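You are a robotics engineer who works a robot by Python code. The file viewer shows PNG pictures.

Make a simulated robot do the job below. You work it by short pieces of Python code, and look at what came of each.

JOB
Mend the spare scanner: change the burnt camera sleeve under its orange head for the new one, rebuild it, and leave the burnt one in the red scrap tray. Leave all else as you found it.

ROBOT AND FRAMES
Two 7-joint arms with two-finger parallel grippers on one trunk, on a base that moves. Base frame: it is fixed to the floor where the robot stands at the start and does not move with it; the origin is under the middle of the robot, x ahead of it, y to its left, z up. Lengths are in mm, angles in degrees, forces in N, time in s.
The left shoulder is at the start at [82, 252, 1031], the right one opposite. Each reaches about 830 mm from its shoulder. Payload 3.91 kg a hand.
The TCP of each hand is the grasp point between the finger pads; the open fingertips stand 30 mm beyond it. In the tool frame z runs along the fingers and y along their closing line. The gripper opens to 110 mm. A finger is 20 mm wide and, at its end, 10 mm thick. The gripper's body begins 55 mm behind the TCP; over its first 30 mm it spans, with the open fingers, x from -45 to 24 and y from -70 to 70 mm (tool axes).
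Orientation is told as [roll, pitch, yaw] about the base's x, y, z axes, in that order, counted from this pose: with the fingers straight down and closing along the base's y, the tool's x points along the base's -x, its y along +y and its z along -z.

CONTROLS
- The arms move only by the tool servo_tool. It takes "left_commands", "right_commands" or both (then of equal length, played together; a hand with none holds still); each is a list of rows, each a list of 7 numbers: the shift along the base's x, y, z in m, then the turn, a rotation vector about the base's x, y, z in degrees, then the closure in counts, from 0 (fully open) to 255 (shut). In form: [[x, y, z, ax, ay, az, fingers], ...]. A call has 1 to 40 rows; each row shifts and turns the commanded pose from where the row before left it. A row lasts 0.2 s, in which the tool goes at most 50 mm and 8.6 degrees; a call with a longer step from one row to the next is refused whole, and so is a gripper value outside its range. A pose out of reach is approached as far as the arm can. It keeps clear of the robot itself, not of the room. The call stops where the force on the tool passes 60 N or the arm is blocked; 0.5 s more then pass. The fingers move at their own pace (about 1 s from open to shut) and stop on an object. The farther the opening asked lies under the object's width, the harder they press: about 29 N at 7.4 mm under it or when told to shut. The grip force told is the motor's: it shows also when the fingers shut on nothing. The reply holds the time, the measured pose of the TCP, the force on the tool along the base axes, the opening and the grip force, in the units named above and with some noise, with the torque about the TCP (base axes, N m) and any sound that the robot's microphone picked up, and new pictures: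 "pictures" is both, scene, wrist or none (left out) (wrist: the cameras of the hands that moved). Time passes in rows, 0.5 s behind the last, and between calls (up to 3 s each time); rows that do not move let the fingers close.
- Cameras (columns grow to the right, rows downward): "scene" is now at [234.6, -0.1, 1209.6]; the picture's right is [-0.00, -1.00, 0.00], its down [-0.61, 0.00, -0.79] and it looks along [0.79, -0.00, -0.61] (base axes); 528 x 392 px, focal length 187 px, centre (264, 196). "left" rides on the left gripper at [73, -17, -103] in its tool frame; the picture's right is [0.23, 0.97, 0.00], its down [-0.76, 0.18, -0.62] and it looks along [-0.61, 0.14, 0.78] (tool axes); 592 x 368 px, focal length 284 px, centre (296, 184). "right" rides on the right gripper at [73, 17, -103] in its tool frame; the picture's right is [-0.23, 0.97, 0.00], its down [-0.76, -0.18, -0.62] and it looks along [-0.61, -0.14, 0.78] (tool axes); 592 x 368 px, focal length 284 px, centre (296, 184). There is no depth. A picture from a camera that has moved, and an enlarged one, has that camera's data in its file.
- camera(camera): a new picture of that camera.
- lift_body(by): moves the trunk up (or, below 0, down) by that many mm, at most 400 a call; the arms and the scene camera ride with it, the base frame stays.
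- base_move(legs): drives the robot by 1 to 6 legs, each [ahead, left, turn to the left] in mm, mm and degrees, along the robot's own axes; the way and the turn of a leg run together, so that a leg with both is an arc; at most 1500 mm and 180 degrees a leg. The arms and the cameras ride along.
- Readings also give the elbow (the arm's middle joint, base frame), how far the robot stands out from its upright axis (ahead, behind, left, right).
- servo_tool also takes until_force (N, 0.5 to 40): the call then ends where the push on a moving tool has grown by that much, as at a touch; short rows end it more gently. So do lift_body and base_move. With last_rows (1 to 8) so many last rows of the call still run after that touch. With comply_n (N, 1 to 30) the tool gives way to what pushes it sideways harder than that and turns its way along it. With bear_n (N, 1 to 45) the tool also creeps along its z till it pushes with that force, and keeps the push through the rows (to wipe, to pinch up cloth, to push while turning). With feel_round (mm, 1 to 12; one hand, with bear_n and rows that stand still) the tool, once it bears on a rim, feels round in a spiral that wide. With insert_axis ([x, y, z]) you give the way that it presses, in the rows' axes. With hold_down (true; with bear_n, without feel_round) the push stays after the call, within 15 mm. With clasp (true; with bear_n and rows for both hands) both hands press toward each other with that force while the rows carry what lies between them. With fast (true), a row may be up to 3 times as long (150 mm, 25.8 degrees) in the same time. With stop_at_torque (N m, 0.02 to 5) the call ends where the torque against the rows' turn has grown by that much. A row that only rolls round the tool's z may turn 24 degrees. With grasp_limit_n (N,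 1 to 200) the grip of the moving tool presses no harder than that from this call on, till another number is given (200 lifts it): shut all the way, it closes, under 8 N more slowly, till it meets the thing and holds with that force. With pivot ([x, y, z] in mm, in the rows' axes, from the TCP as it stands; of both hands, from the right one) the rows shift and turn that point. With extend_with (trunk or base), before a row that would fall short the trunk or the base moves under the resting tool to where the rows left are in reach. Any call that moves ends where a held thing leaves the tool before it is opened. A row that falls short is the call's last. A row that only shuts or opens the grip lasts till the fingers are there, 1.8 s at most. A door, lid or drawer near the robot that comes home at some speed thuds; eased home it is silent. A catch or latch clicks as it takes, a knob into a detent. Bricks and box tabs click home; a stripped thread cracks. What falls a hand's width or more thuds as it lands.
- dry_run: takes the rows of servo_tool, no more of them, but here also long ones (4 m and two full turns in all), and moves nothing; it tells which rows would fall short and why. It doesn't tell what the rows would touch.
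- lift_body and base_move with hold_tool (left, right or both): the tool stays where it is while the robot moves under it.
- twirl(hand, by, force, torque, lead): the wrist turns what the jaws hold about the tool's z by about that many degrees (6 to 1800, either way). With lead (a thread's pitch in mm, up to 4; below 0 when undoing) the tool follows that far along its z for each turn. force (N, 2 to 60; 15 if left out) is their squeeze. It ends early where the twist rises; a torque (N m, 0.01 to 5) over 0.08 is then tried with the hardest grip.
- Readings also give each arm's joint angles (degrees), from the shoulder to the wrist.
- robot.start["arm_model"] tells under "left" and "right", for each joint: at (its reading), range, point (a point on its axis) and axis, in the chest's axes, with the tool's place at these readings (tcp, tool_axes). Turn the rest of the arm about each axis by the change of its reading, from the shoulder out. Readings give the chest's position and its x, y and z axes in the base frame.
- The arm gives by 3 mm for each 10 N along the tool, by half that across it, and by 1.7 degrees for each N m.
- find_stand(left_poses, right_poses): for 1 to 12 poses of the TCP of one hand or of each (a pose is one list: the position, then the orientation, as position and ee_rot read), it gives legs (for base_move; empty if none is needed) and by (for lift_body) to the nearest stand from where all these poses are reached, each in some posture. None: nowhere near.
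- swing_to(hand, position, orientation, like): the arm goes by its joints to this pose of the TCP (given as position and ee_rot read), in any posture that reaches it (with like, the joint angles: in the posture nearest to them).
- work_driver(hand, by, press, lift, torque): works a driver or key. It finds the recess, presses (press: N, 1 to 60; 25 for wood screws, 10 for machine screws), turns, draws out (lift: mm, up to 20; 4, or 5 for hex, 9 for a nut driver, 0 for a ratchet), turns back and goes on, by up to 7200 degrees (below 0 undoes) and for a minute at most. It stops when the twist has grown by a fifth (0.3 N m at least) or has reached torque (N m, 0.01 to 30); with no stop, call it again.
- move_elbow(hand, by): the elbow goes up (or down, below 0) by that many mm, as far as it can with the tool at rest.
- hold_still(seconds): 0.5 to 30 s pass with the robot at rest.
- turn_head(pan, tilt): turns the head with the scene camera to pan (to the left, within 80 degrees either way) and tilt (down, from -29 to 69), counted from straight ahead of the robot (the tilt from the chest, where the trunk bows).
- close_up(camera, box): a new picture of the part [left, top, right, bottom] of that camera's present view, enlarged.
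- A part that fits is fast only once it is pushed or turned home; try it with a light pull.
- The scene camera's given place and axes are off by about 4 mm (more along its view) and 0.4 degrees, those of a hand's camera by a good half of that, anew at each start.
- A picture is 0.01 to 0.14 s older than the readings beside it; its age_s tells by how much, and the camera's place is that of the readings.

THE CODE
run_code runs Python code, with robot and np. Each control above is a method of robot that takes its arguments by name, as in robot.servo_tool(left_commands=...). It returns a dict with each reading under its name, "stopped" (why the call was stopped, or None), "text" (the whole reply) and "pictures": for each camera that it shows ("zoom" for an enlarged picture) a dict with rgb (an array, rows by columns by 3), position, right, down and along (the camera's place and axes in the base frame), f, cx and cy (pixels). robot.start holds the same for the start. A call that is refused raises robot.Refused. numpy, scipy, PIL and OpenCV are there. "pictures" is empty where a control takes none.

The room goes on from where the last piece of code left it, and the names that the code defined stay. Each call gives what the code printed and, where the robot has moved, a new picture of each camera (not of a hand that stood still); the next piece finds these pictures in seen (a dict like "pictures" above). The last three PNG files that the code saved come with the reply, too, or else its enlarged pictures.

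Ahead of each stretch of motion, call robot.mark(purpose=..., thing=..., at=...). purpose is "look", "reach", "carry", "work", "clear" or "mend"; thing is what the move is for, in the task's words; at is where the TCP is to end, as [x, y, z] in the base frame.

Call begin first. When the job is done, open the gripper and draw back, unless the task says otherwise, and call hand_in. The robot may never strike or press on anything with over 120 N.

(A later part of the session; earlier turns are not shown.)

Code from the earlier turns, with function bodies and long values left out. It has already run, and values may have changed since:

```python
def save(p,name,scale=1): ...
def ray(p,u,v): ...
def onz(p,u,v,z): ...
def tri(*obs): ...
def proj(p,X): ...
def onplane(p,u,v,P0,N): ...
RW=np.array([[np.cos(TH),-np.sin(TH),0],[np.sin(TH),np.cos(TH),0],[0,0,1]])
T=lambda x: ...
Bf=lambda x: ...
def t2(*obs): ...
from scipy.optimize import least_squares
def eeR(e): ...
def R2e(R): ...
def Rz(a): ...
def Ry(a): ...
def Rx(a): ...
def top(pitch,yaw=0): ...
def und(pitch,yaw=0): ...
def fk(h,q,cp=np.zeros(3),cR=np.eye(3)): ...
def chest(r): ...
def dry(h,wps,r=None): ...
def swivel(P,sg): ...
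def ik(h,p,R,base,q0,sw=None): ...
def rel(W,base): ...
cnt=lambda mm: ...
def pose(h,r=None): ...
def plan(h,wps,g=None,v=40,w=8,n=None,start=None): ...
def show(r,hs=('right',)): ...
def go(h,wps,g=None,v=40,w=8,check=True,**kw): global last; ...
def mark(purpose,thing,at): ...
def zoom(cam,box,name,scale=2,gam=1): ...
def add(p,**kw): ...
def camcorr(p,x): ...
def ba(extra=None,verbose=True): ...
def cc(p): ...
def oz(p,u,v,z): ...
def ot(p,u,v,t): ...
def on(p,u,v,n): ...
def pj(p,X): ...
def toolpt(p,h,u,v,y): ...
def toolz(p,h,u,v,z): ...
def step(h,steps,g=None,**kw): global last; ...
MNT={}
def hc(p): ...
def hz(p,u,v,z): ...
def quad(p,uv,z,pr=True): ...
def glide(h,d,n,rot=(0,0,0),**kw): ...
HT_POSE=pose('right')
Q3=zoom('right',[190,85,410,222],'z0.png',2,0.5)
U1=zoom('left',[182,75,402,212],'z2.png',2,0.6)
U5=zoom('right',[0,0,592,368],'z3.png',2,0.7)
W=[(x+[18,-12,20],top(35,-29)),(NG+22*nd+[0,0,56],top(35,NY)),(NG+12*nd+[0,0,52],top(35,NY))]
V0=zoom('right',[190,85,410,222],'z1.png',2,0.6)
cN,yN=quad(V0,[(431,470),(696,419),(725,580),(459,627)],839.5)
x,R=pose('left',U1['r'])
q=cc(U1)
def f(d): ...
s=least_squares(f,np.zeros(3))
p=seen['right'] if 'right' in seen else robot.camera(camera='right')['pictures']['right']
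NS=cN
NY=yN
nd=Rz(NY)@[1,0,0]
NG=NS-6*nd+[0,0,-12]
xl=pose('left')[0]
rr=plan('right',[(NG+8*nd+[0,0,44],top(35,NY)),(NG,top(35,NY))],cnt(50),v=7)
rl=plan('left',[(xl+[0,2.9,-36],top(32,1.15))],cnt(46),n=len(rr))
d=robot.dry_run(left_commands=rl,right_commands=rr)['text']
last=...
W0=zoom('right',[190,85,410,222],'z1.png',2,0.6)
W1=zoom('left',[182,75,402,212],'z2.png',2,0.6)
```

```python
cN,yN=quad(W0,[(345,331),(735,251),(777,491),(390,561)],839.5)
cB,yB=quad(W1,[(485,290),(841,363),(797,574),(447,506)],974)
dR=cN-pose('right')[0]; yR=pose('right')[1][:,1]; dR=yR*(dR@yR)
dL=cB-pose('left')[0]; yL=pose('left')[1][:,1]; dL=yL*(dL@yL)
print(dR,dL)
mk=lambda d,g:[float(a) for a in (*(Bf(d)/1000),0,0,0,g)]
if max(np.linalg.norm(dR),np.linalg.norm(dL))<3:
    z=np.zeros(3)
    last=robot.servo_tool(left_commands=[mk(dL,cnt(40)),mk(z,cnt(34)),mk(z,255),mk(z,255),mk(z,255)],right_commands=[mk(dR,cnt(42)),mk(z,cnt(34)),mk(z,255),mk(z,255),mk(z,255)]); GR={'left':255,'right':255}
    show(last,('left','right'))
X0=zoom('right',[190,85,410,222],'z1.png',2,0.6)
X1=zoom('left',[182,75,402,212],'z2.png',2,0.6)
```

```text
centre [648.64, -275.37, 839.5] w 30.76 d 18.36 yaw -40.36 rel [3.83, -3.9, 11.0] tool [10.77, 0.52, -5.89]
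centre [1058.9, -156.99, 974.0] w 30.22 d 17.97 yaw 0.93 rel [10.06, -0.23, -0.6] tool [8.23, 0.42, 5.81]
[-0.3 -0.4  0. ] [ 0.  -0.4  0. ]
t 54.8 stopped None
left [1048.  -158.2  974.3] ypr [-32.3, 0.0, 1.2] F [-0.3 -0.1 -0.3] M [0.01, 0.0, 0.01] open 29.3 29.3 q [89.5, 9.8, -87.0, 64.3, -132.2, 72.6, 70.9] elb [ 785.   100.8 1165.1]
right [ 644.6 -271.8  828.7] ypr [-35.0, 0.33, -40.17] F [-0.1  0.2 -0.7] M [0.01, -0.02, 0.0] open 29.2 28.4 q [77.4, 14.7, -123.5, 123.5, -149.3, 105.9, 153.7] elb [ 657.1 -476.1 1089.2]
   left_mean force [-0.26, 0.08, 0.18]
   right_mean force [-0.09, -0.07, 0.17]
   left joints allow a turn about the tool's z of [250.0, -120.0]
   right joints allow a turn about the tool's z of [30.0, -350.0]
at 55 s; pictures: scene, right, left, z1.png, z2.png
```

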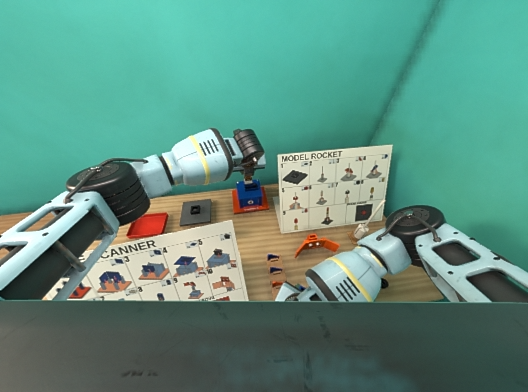

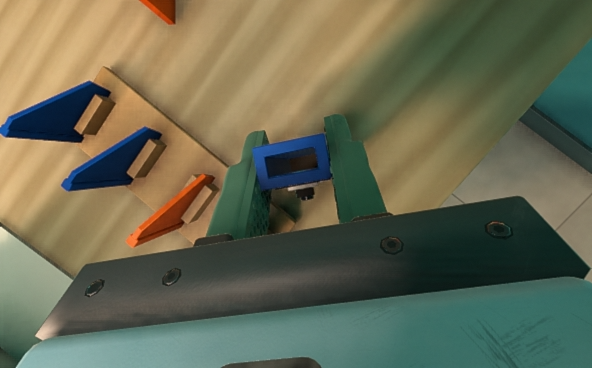

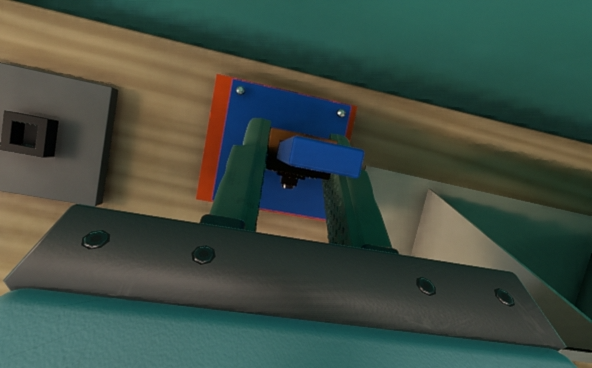

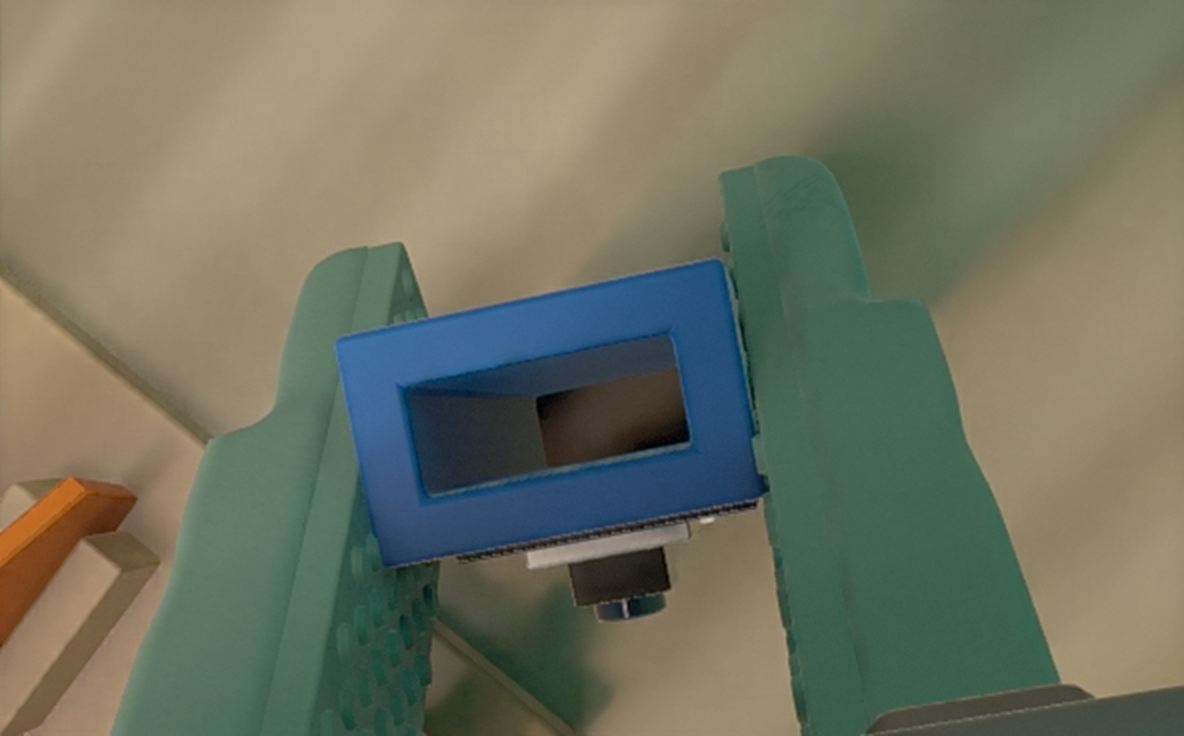

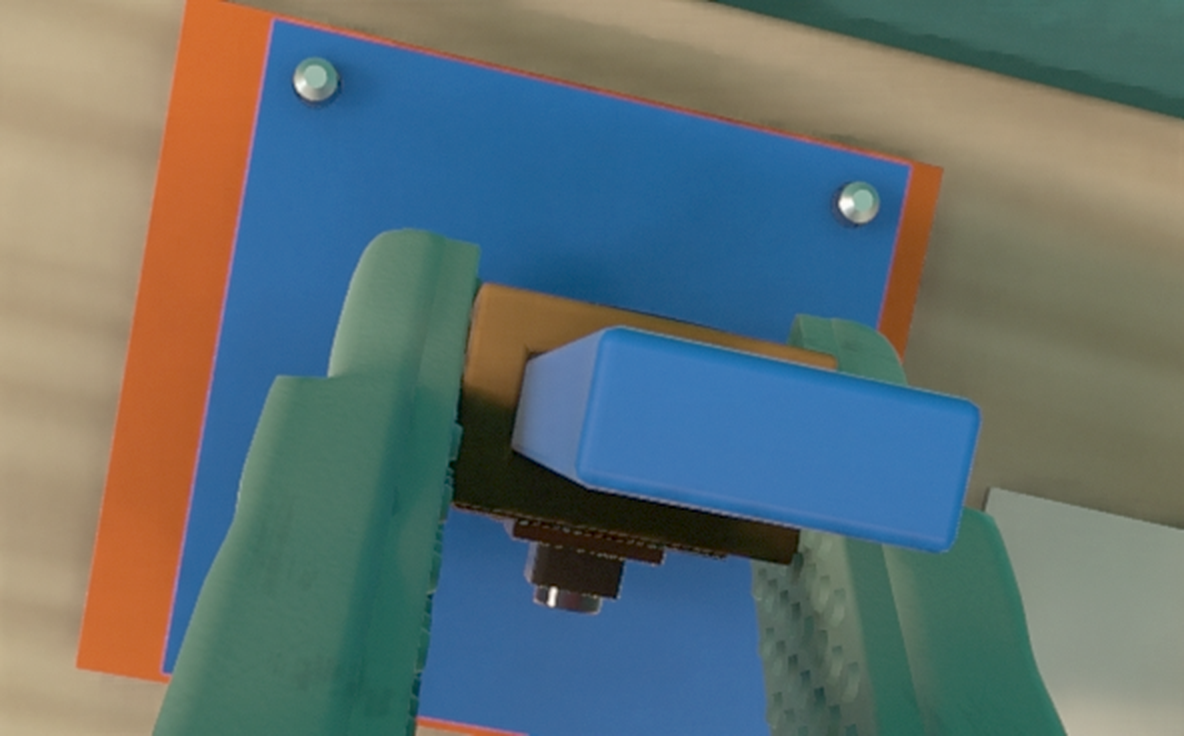

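```python
NEW_POSE=pose('right'); BURNT_POSE=pose('left')
mark('work','burnt camera sleeve: slide it off the mast',BURNT_POSE[0]+[0,0,124])
glide('left',[0,0,124],26,until_force=14)
Y0=zoom('left',[182,75,402,212],'z1.png',2,0.5)
Y1=zoom('scene',[203,135,291,200],'z2.png',2,0.7)
```

```text
t 60.3 stopped None
left [1047.6 -159.1 1099. ] ypr [-32.2, -0.08, 1.15] F [-0.  -0.4 -0.9] M [0.01, -0.04, 0.03] open 29.3 29.3 q [99.8, 10.7, -81.4, 67.6, -125.0, 83.3, 66.7] elb [ 793.1  104.3 1232.5]
   left joints allow a turn about the tool's z of [240.0, -120.0]
at 60 s; pictures: scene, left, z1.png, z2.png
```

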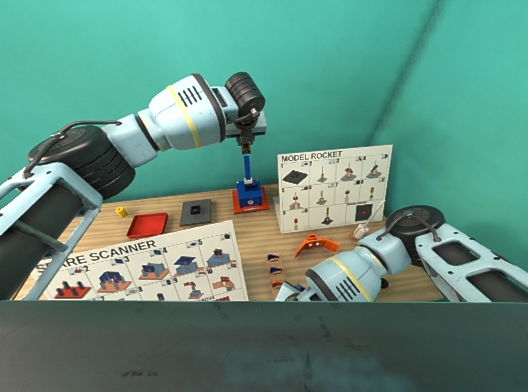

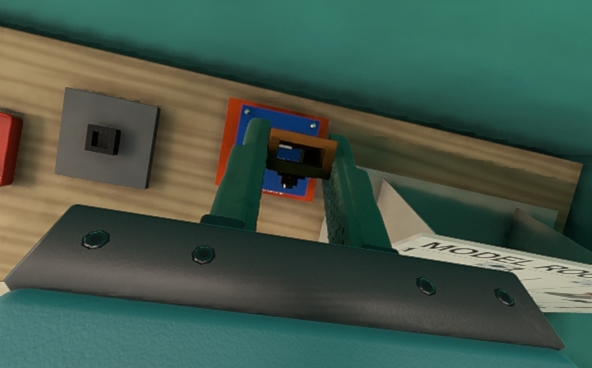

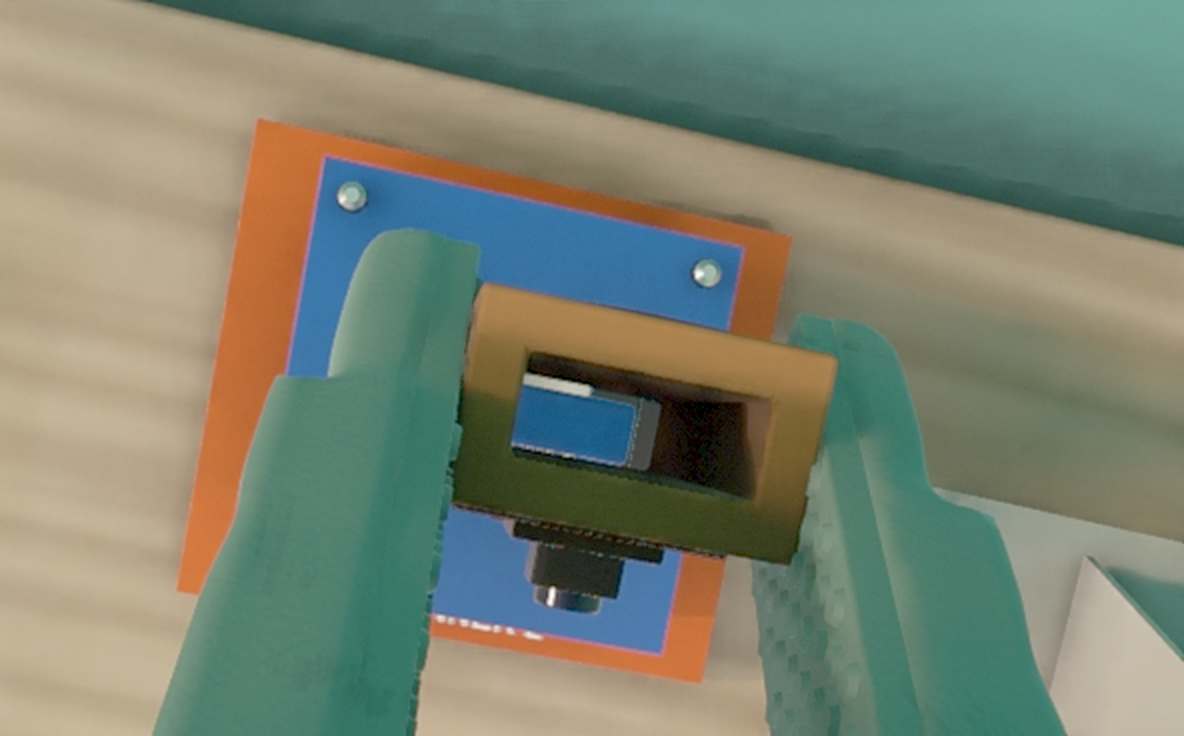

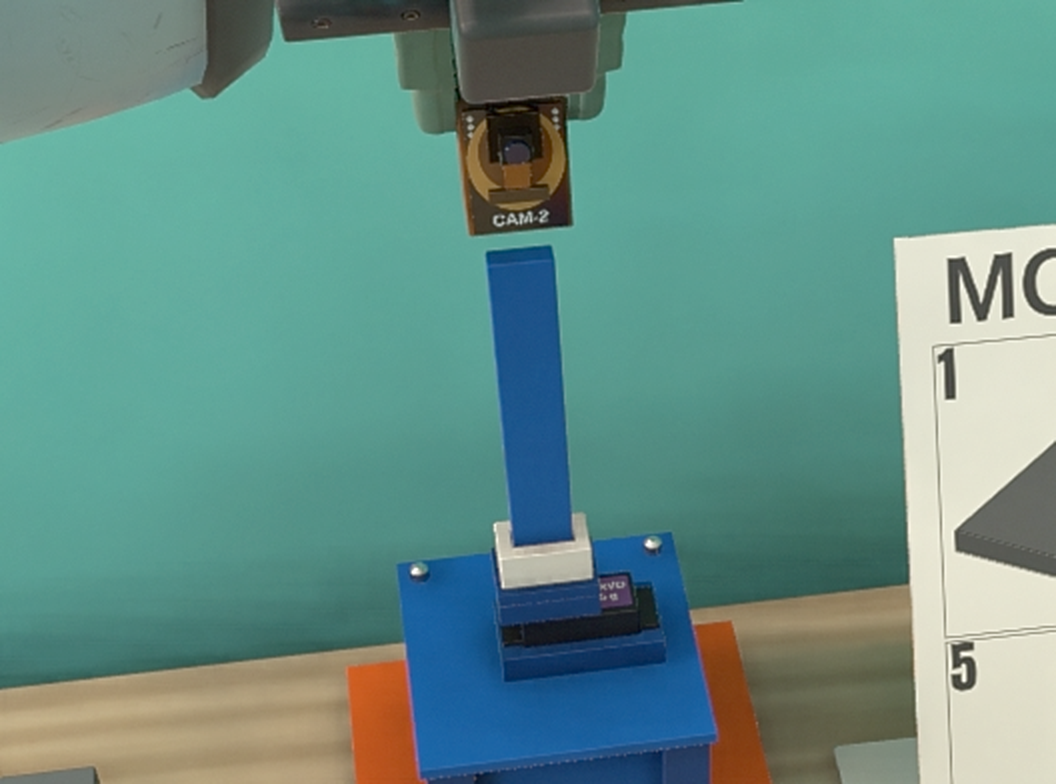

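```python
c,y=quad(X0,[(334,339),(724,258),(766,496),(381,568)],842.2)
x,R=NEW_POSE; NT=R.T@(c-x); NAX=R.T@np.array([0,0,1.]); print(NT,NAX)
RN=Rz(1.15-y)@R
MT=np.array([1059.0,-158.2,1024.5])
tgt=MT+[0,0,72]-RN@NT; print(tgt)
WR=[(x+[3,-4,45],R),([700,-290,945],Rz(8)@R),([800,-285,1030],Rz(22)@R),([940,-210,1100],RN),(tgt+[-15,-3,14],RN),(tgt,RN)]
xl,Rl=pose('left')
WL=[(xl+[0,15,20],Rl),([1040,60,1140],top(32,0))]
rr=plan('right',WR,v=26,w=4); rl=plan('left',WL,v=28); rl+= [[0,0,0,0,0,0,255]]*(len(rr)-len(rl))
d=robot.dry_run(left_commands=rl,right_commands=rr)['text']; print(len(rr),d)
if d.startswith('every'):
    mark('carry','new camera sleeve',tgt)
    last=robot.servo_tool(left_commands=rl,right_commands=rr)
    show(last,('left','right'))
Z0=zoom('right',[245,120,355,188],'z1.png',2,0.5)
Z1=zoom('left',[432,130,592,230],'z2.png',2,0.6)
Z2=zoom('scene',[203,125,291,190],'z3.png',2,0.7)
```

```text
centre [648.43, -275.08, 842.2] w 30.15 d 17.90 yaw -40.02 rel [3.8, -3.26, 13.5] tool [11.84, -0.03, -8.19]
[11.8 -0.  -8.2] [ 0.6 -0.  -0.8]
[1054.  -158.2 1083. ]
24 every row is in reach
t 65.6 stopped None
left [1042.    60.2 1139.9] ypr [-31.6, -0.09, 0.15] F [ 0.1  0.3 -0.1] M [0.0, -0.01, 0.02] open 29.3 28.6 q [100.9, 44.2, -76.8, 91.5, -116.9, 83.7, 54.8] elb [ 751.2  294.2 1238.1]
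right [1053.2 -158.7 1082.1] ypr [-35.2, 0.33, 0.93] F [-0.7 -0.4  0.3] M [-0.03, 0.01, -0.02] open 29.2 29.3 q [105.7, -4.7, -96.8, 52.4, -111.1, 63.2, 54.5] elb [ 715.9 -370.  1253.5]
   left joints allow a turn about the tool's z of [230.0, -150.0]
   right joints allow a turn about the tool's z of [120.0, -220.0]
at 66 s; pictures: scene, right, left, z1.png, z2.png, z3.png
```

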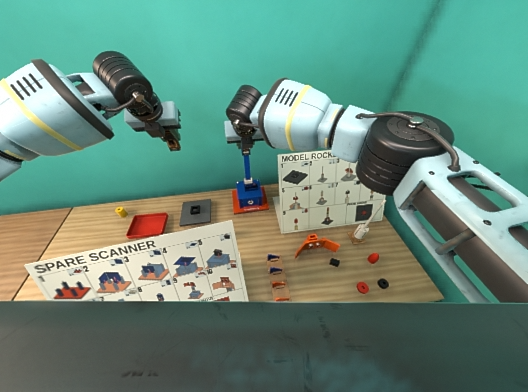

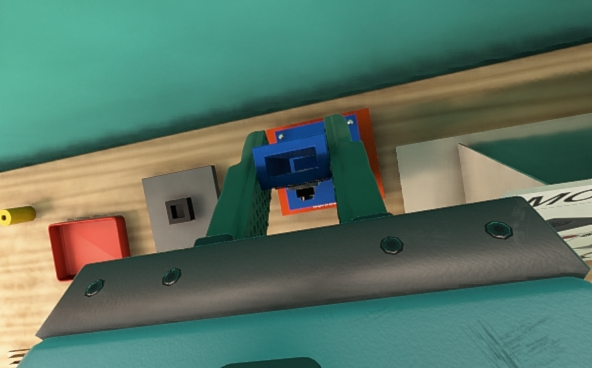

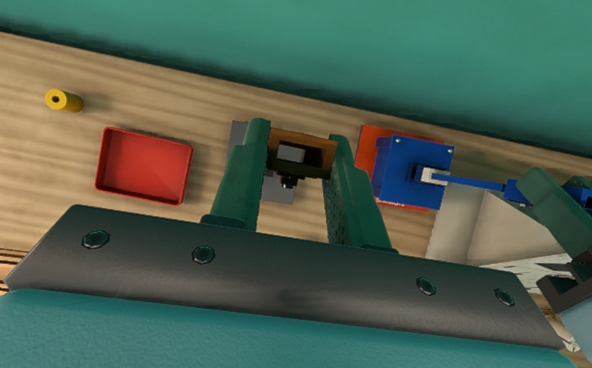

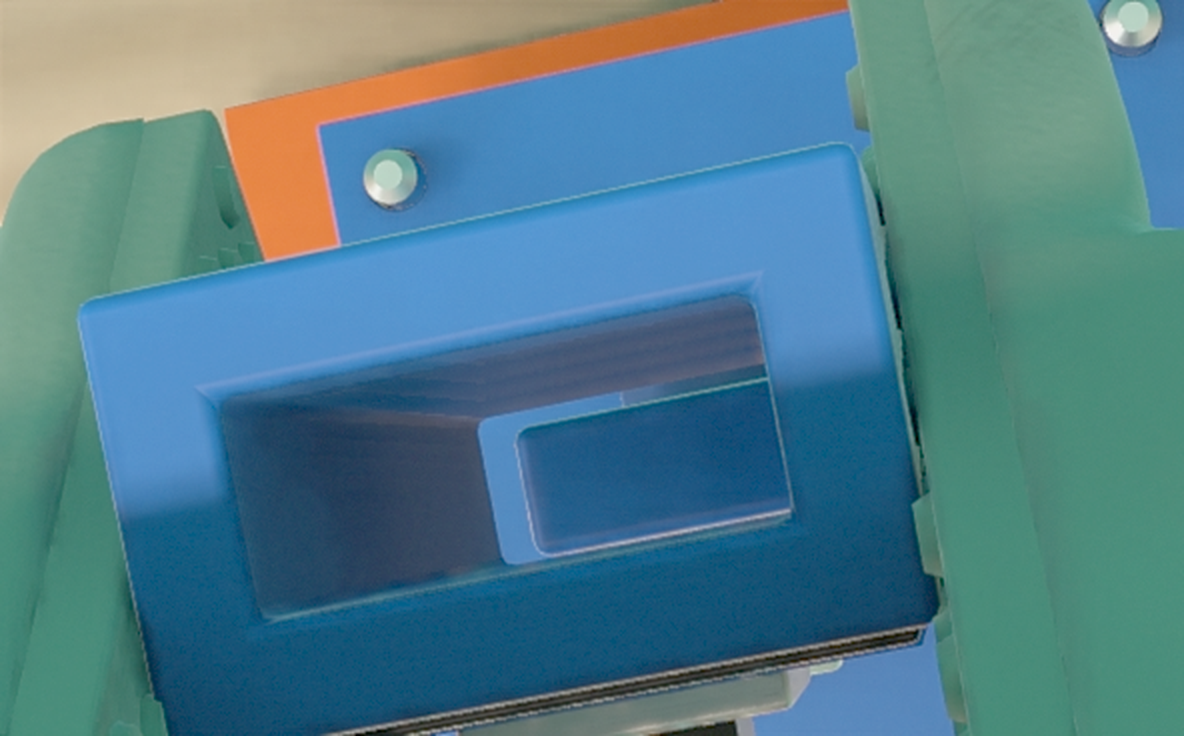

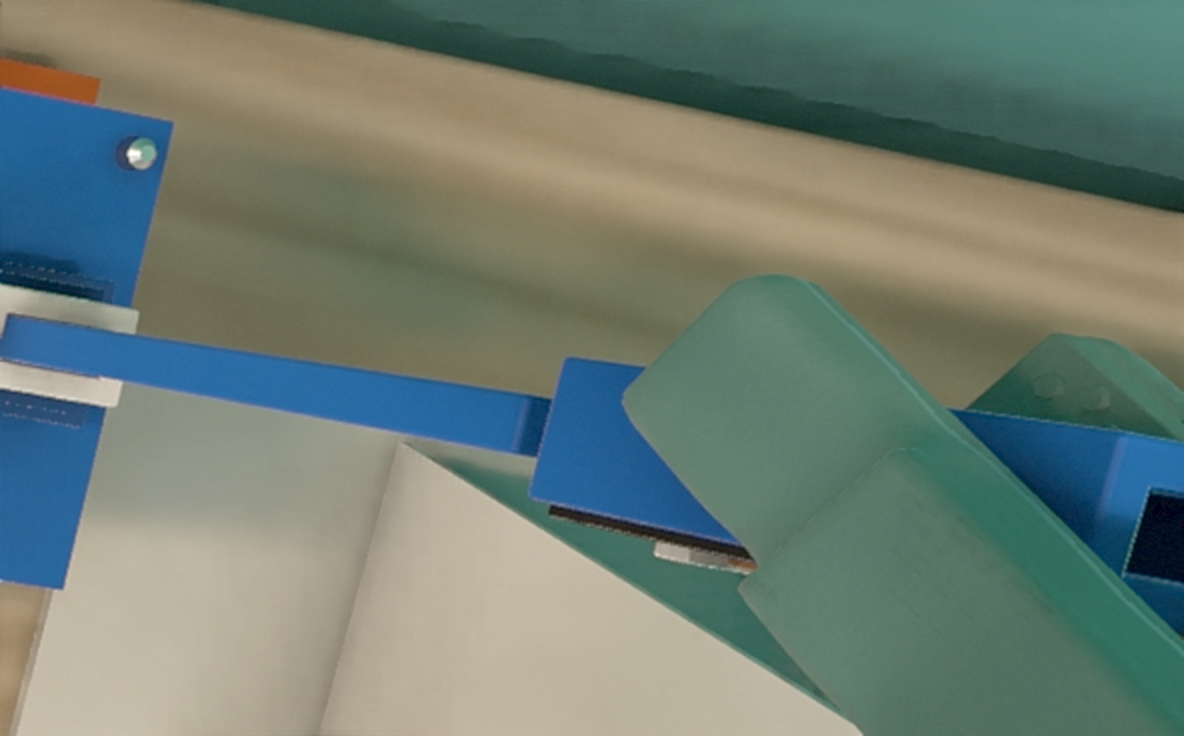

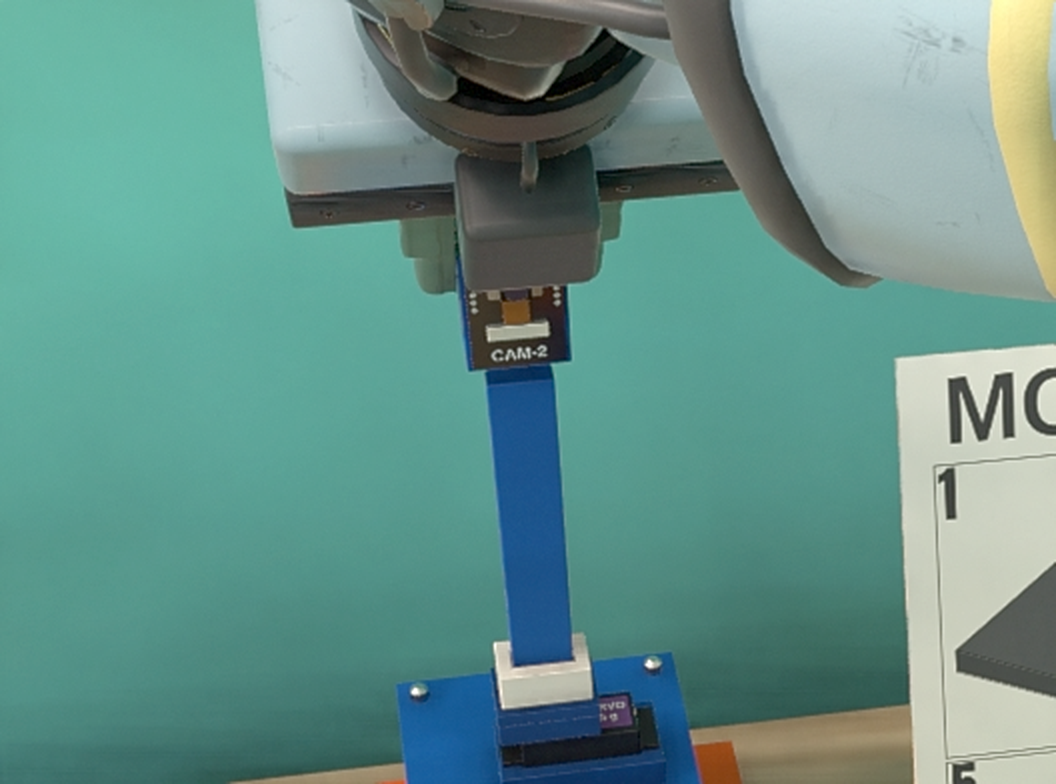

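```python
x,R=pose('right'); ct=x+R@NT; print('top centre',ct,'axis',(R@NAX).round(4).tolist())
a=Rz(-1.1)
loc=lambda X:(a@(X-[MT[0],MT[1],0])).round(2).tolist()
zb=ct[2]-61.5
print('bore left',loc(hz(Z0,480,435,zb)),loc(hz(Z0,502,555,zb)),'back',loc(hz(Z0,495,416,zb)),loc(hz(Z0,760,365,zb)))
print('mast left',loc(hz(Z0,517,443,1024.5)),loc(hz(Z0,535,545,1024.5)),'back',loc(hz(Z0,530,427,1024.5)),loc(hz(Z0,765,379,1024.5)),'front',loc(hz(Z0,555,555,1024.5)),loc(hz(Z0,790,511,1024.5)))
print('top outer left',loc(hz(Z0,81,320,ct[2])),loc(hz(Z0,148,680,ct[2])),'back',loc(hz(Z0,100,296,ct[2])),loc(hz(Z0,830,143,ct[2])))
print('left cam sleeve',ot(Z1,567,357,-144.6),ot(Z1,529,497,-144.8),ot(Z1,1122,431,-144.6),'mast',ot(Z1,530,394,-149.6),ot(Z1,513,453,-149.6),ot(Z1,8,314,-149.6))
print('scene sleeve',on(Z2,468,370,1048.2),on(Z2,571,361,1048.8),'mast',on(Z2,487,383,1053.2),on(Z2,554,378,1053.6),on(Z2,514,667,1053.2),on(Z2,573,661,1053.6))
```

```text
top centre [1058.2 -158.7 1095.6] axis [-0.0035, -0.0, 1.0]
bore left [3.09, 9.78, 1034.12] [-3.98, 9.84, 1034.12] back [4.0, 8.7, 1034.12] [3.88, -6.89, 1034.12]
mast left [2.61, 9.12, 1024.5] [-3.7, 9.22, 1024.5] back [3.41, 8.15, 1024.5] [3.49, -6.45, 1024.5] front [-4.53, 8.12, 1024.5] [-4.61, -6.45, 1024.5]
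top outer left [7.55, 14.54, 1095.62] [-6.47, 14.7, 1095.62] back [8.29, 13.62, 1095.62] [8.28, -14.69, 1095.62]
left cam sleeve [1066.7 -144.6 1037. ] [1049.1 -144.8 1036.9] [1066.5 -144.6 1097.9] mast [1061.8 -149.6 1027.9] [1054.1 -149.6 1027.8] [1062.  -149.6  915.8]
scene sleeve [1048.2 -144.6 1033.9] [1048.8 -174.2 1033.4] mast [1053.2 -149.7 1025.2] [1053.6 -169.2 1024.5] [1053.2 -149.8  912. ] [1053.6 -169.2  911.5]
at 66 s; pictures: none, as the robot has not moved
```

```python
x,R=pose('right')
mark('work','new camera sleeve: slide it down the mast',x+[0,0,-122])
step('right',[[-0.05,-0.1,-3],[0,0,-3],[0,0,-2],[0,0,-2],[0,0,-2],[0,0,-3]]+[[0,0,-5]]*20+[[0,0,-2.5]]+[[0,0,-1]]*8,until_force=7)
a0=zoom('right',[190,85,410,222],'z1.png',2,0.5)
a1=zoom('left',[372,115,532,215],'z2.png',2,0.6)
a2=zoom('scene',[203,149,291,214],'z3.png',2,0.7)
```

```text
t 73.2 stopped stopped in row 35 (right hand): the force on the tool changed by as much as was asked; the commanded pose now lies on the row's line, as far along as the tool got
right [1052.8 -156.9  961.3] ypr [-35.2, 0.33, 0.93] F [-0.6 -0.3  0.8] M [-0.02, -0.01, 0.02] open 29.2 28.6 q [94.4, -7.7, -101.8, 45.5, -117.9, 53.5, 57.0] elb [ 711.  -349.2 1186.9]
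   right joints allow a turn about the tool's z of [130.0, -230.0]
   stopped in row 35 (right hand) the force on the tool changed by as much as was asked; the commanded pose now lies on the row's line, as far along as the tool got
at 73 s; pictures: scene, right, z1.png, z2.png, z3.png
```

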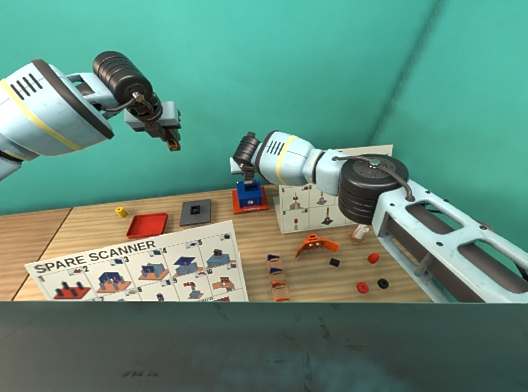

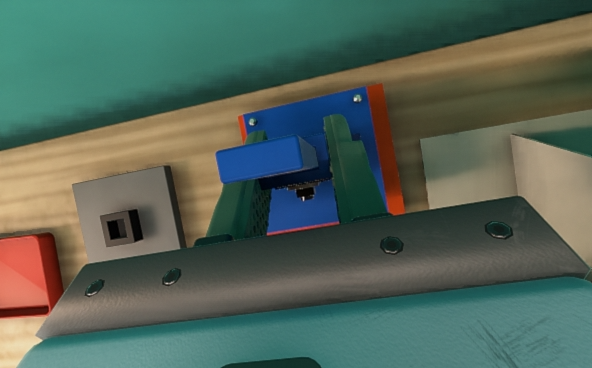

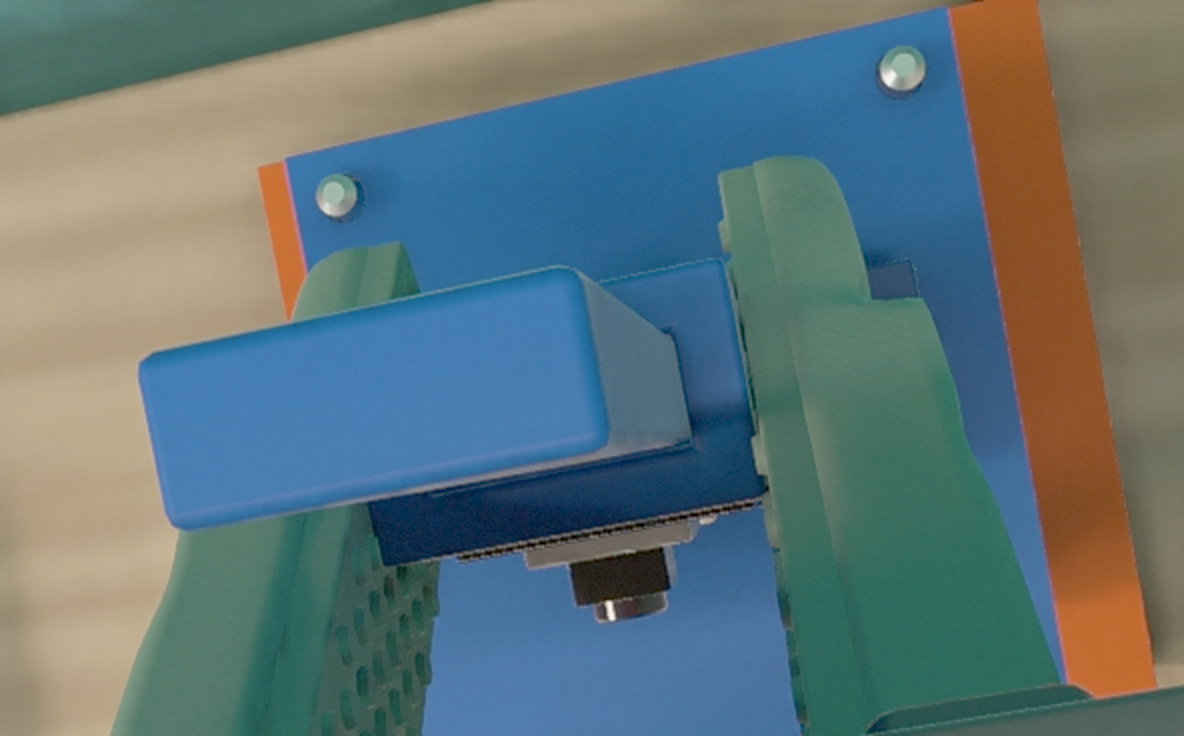

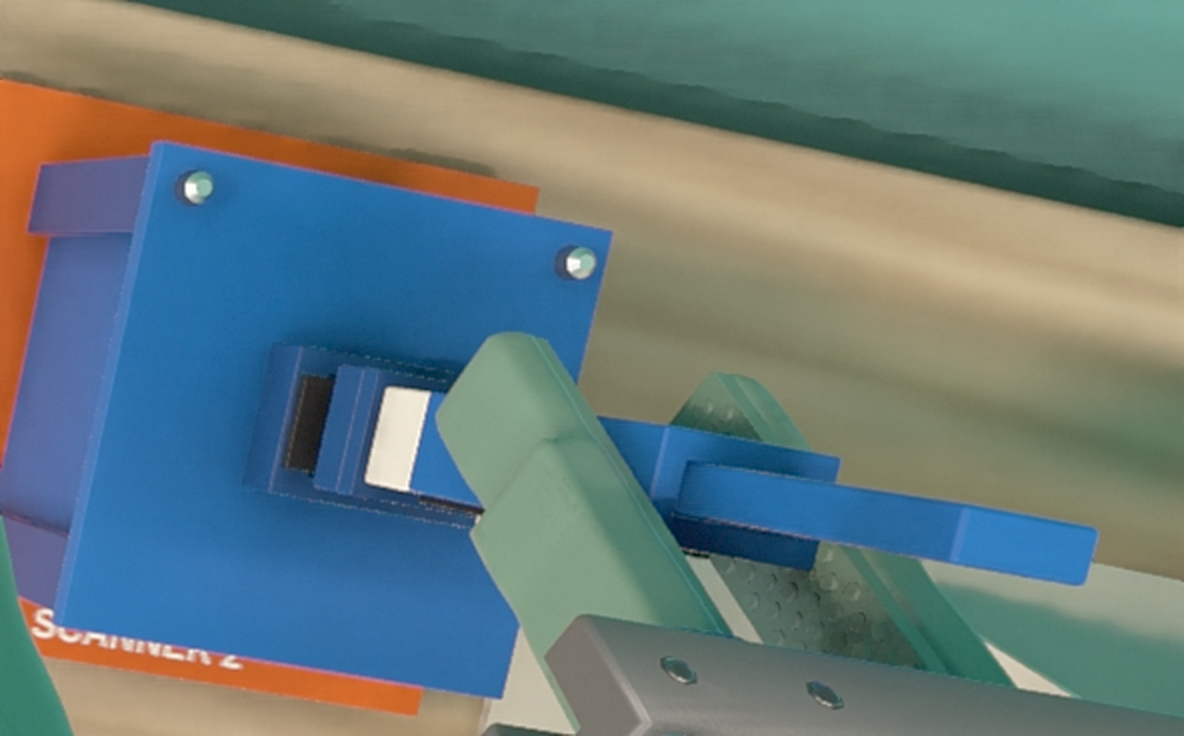

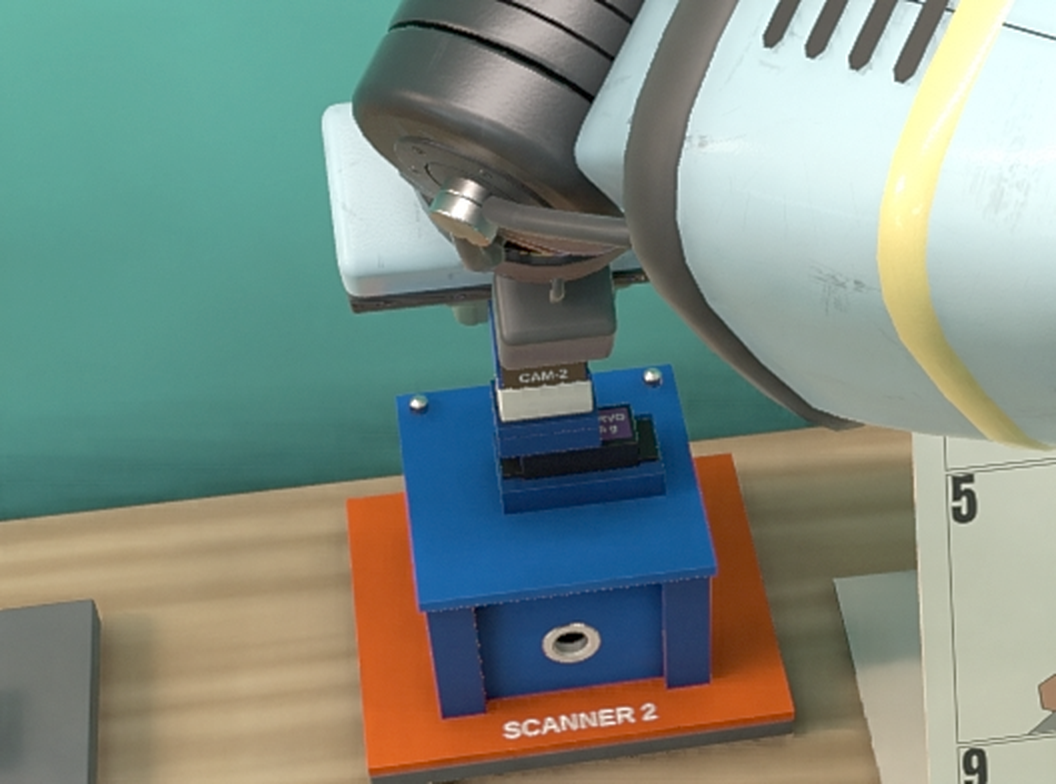

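```python
x,R=pose('right')
mark('clear','new camera sleeve',[985,-159,1025])
step('right',[[0,0,0]],g=cnt(50))
a3=zoom('left',[372,115,532,215],'z0.png',2,0.6)
HP=HT_POSE[0]
mark('reach','orange head',HP+[0,0,45])
go('right',[([1020,-158,995],R),([975,-165,1025],top(34,0.5)),([860,-300,985],top(31,0)),(HP+[0,3,80],top(30,0.15)),(HP+[0,0,45],top(30,0.15))],v=32)
b0=zoom('right',[190,85,410,222],'z1.png',2,0.6)
b1=zoom('scene',[203,149,291,214],'z2.png',2,0.7)
```

```text
t 73.8 stopped None
right [1053.9 -159.1  960.8] ypr [-35.2, 0.33, 0.93] F [-0.1 -0.2  0.7] M [-0.01, -0.03, 0.02] open 50.4 0.0 q [94.3, -7.8, -101.8, 45.2, -117.9, 53.4, 56.8] elb [ 711.5 -350.8 1187.2]
   left_mean force [0.28, -0.06, -0.24]
   right_mean force [0.2, 0.13, -0.1]
   right joints allow a turn about the tool's z of [130.0, -230.0]
t 77.4 stopped None
right [ 823.2 -360.7  874.3] ypr [-30.0, -0.43, 0.05] F [-0.4  0.2  0. ] M [0.03, -0.01, 0.01] open 50.4 0.0 q [91.2, 41.0, -114.1, 113.3, -145.2, 59.2, 85.6] elb [ 609.4 -611.4 1175.3]
   right joints allow a turn about the tool's z of [140.0, -280.0]
at 77 s; pictures: scene, right, z0.png, z1.png, z2.png
```

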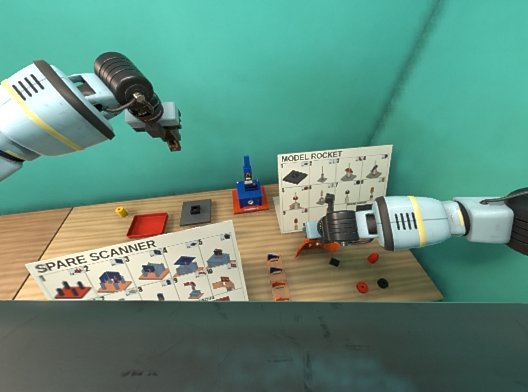

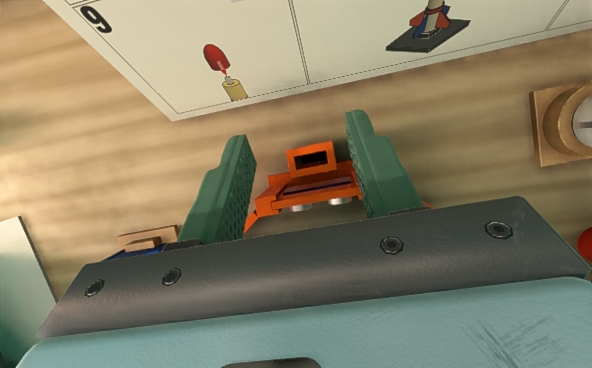

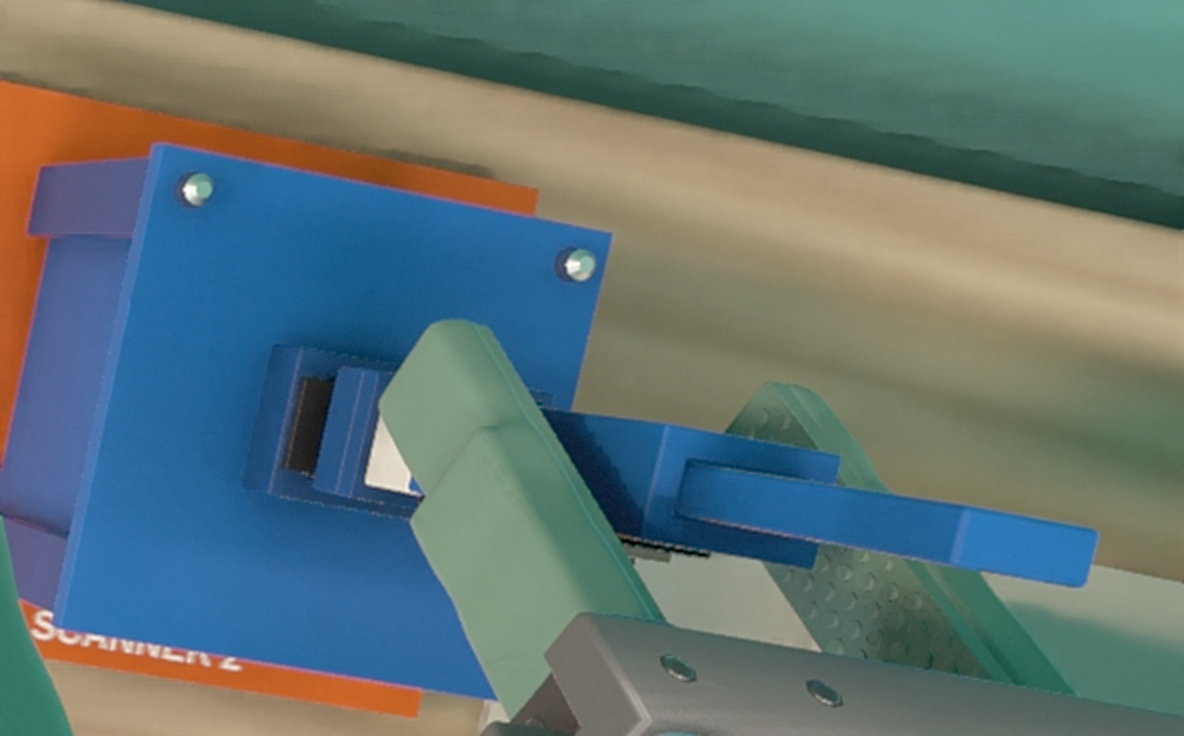

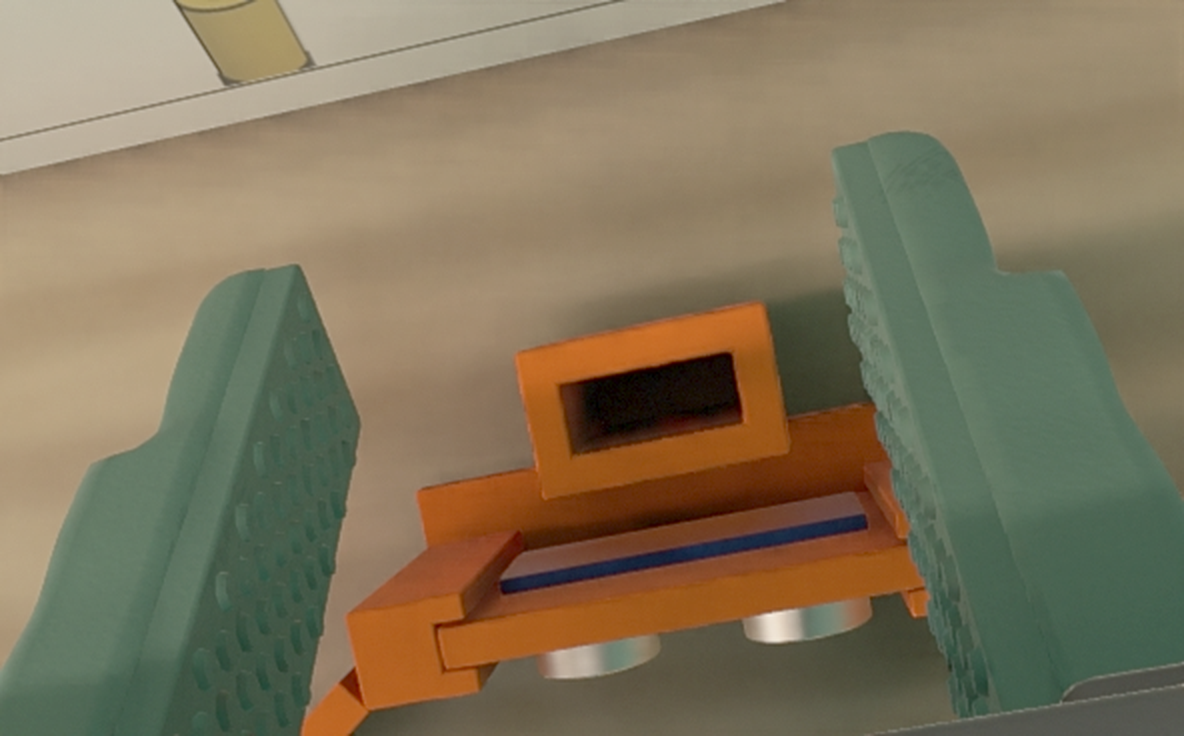

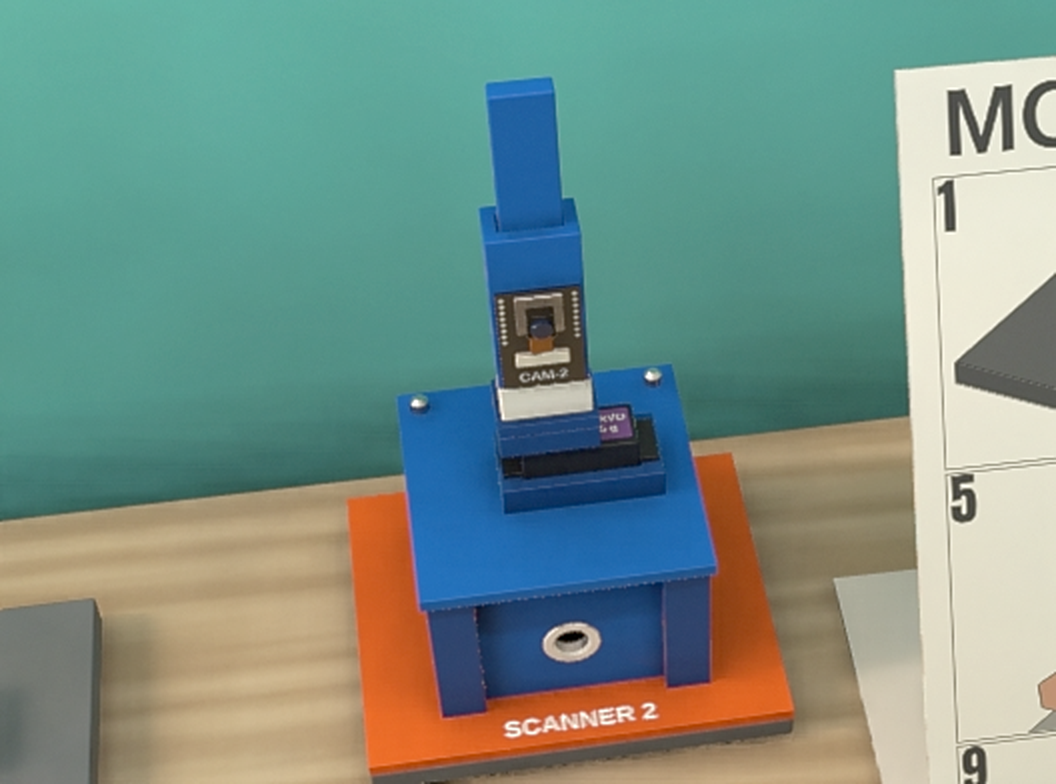

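```python
def quadw(p,uv,w,z0):
    # height from the known width
    cz=T(hc(p)['position'])[2]; P=np.array([hz(p,u,v,z0) for u,v in uv]); w0=np.linalg.norm((P[0]-P[1]+P[3]-P[2])/2)
    return quad(p,uv,cz-(cz-z0)*w/w0)
c0,y0=quadw(Q3,[(411,388),(739,317),(774,518),(451,578)],30.1,819); HREL=c0-HT_POSE[0]
c1,y1=quadw(b0,[(515,354),(764,302),(790,453),(542,499)],30.1,819)
d=c1-HREL-pose('right')[0]; print(d)
mark('reach','orange head',pose('right')[0]+d)
glide('right',d,6,rot=(0.3,0,y1-0.05))
b2=zoom('right',[190,85,410,222],'z1.png',2,0.6)
```

```text
centre [824.64, -363.42, 819.48] w 30.10 d 17.97 yaw 0.73 rel [1.05, -0.07, -9.02] tool [-3.56, 0.06, 8.35]
centre [824.87, -363.96, 819.99] w 30.10 d 17.85 yaw 0.21 rel [1.71, -3.21, -54.31] tool [-25.68, 2.8, 47.9]
[  0.6  -3.  -45.3]
t 79.0 stopped None
right [ 823.9 -365.7  828.9] ypr [-29.7, -0.09, 0.35] F [ 0.8 -0.1 -0.1] M [-0.01, -0.02, 0.02] open 50.4 0.0 q [86.8, 39.4, -115.5, 107.6, -149.5, 54.6, 86.7] elb [ 609.7 -601.4 1150.8]
   right joints allow a turn about the tool's z of [140.0, -290.0]
at 79 s; pictures: scene, right, z1.png
```

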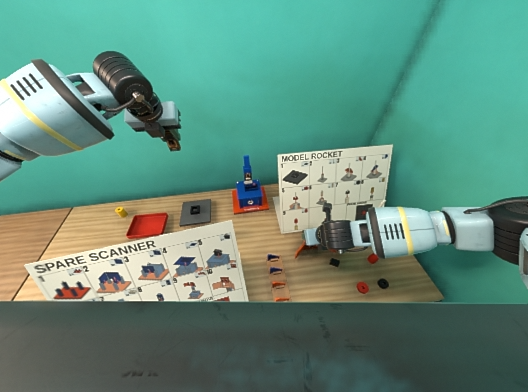

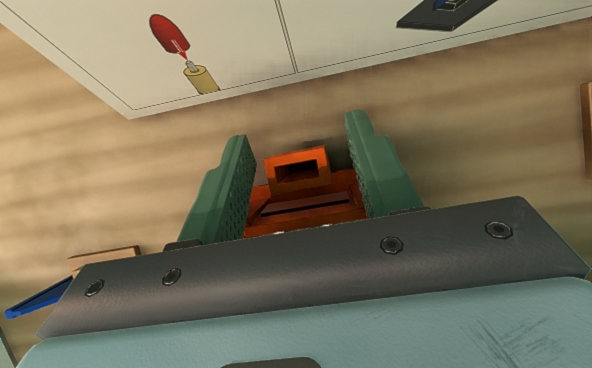

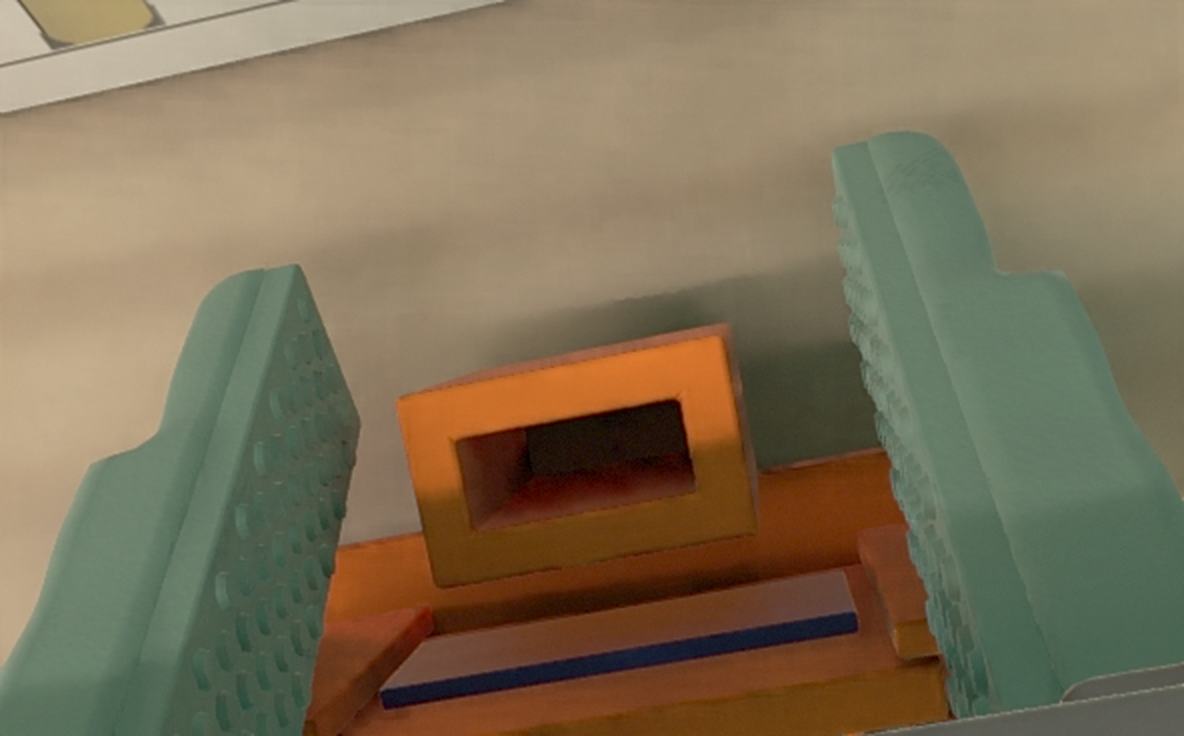

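```python
c1,y1=quadw(b2,[(396,401),(722,335),(755,534),(436,589)],30.1,819)
d=c1-HREL-pose('right')[0]; print(d)
step('right',[[d[0],d[1],0,0,0,0,cnt(42)],[0,0,0,0,0,0,cnt(34)],[0,0,0],[0,0,0],[0,0,0]],g=255)
b3=zoom('right',[190,85,410,222],'z0.png',2,0.6)
x,R=HG2=pose('right')
if 27<last['right_opening']<31:
    RH=Rz(1.1-0.35)@R; tgt=np.array([1057.4,-158.6,1084.5])
    mark('carry','orange head',tgt)
    go('right',[(x+[0,3,60],R),([858,-300,1000],R),([930,-180,1085],RH),([1020,-160,1098],RH),(tgt,RH)],v=34)
    c0_=zoom('right',[245,125,355,193],'z1.png',2,0.5)
    c1_=zoom('left',[432,130,592,230],'z2.png',2,0.6)
    c2_=zoom('scene',[203,135,291,200],'z3.png',2,0.7)
```

```text
centre [823.88, -363.9, 818.86] w 30.10 d 17.98 yaw 0.24 rel [-0.07, 1.78, -10.04] tool [-5.02, -1.8, 8.69]
[-1.2  2.  -1. ]
t 80.3 stopped None
right [ 822.4 -364.2  827.9] ypr [-29.7, -0.09, 0.35] F [0.6 0.6 0.5] M [-0.03, 0.01, 0.01] open 29.1 29.4 q [86.6, 39.3, -115.4, 107.9, -149.7, 55.0, 87.0] elb [ 607.3 -602.3 1150.3]
   left_mean force [-0.18, -0.03, -0.34]
   right_mean force [0.01, -0.24, 0.21]
   right joints allow a turn about the tool's z of [140.0, -290.0]
t 84.1 stopped None
right [1059.1 -156.6 1084.5] ypr [-30.1, 0.35, 1.4] F [ 0.5  0.2 -1.5] M [-0.03, -0.03, 0.0] open 29.1 28.5 q [105.7, -8.8, -94.6, 42.1, -104.7, 66.2, 45.0] elb [ 714.3 -343.1 1251.9]
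   right joints allow a turn about the tool's z of [130.0, -210.0]
at 84 s; pictures: scene, right, z1.png, z2.png, z3.png
```

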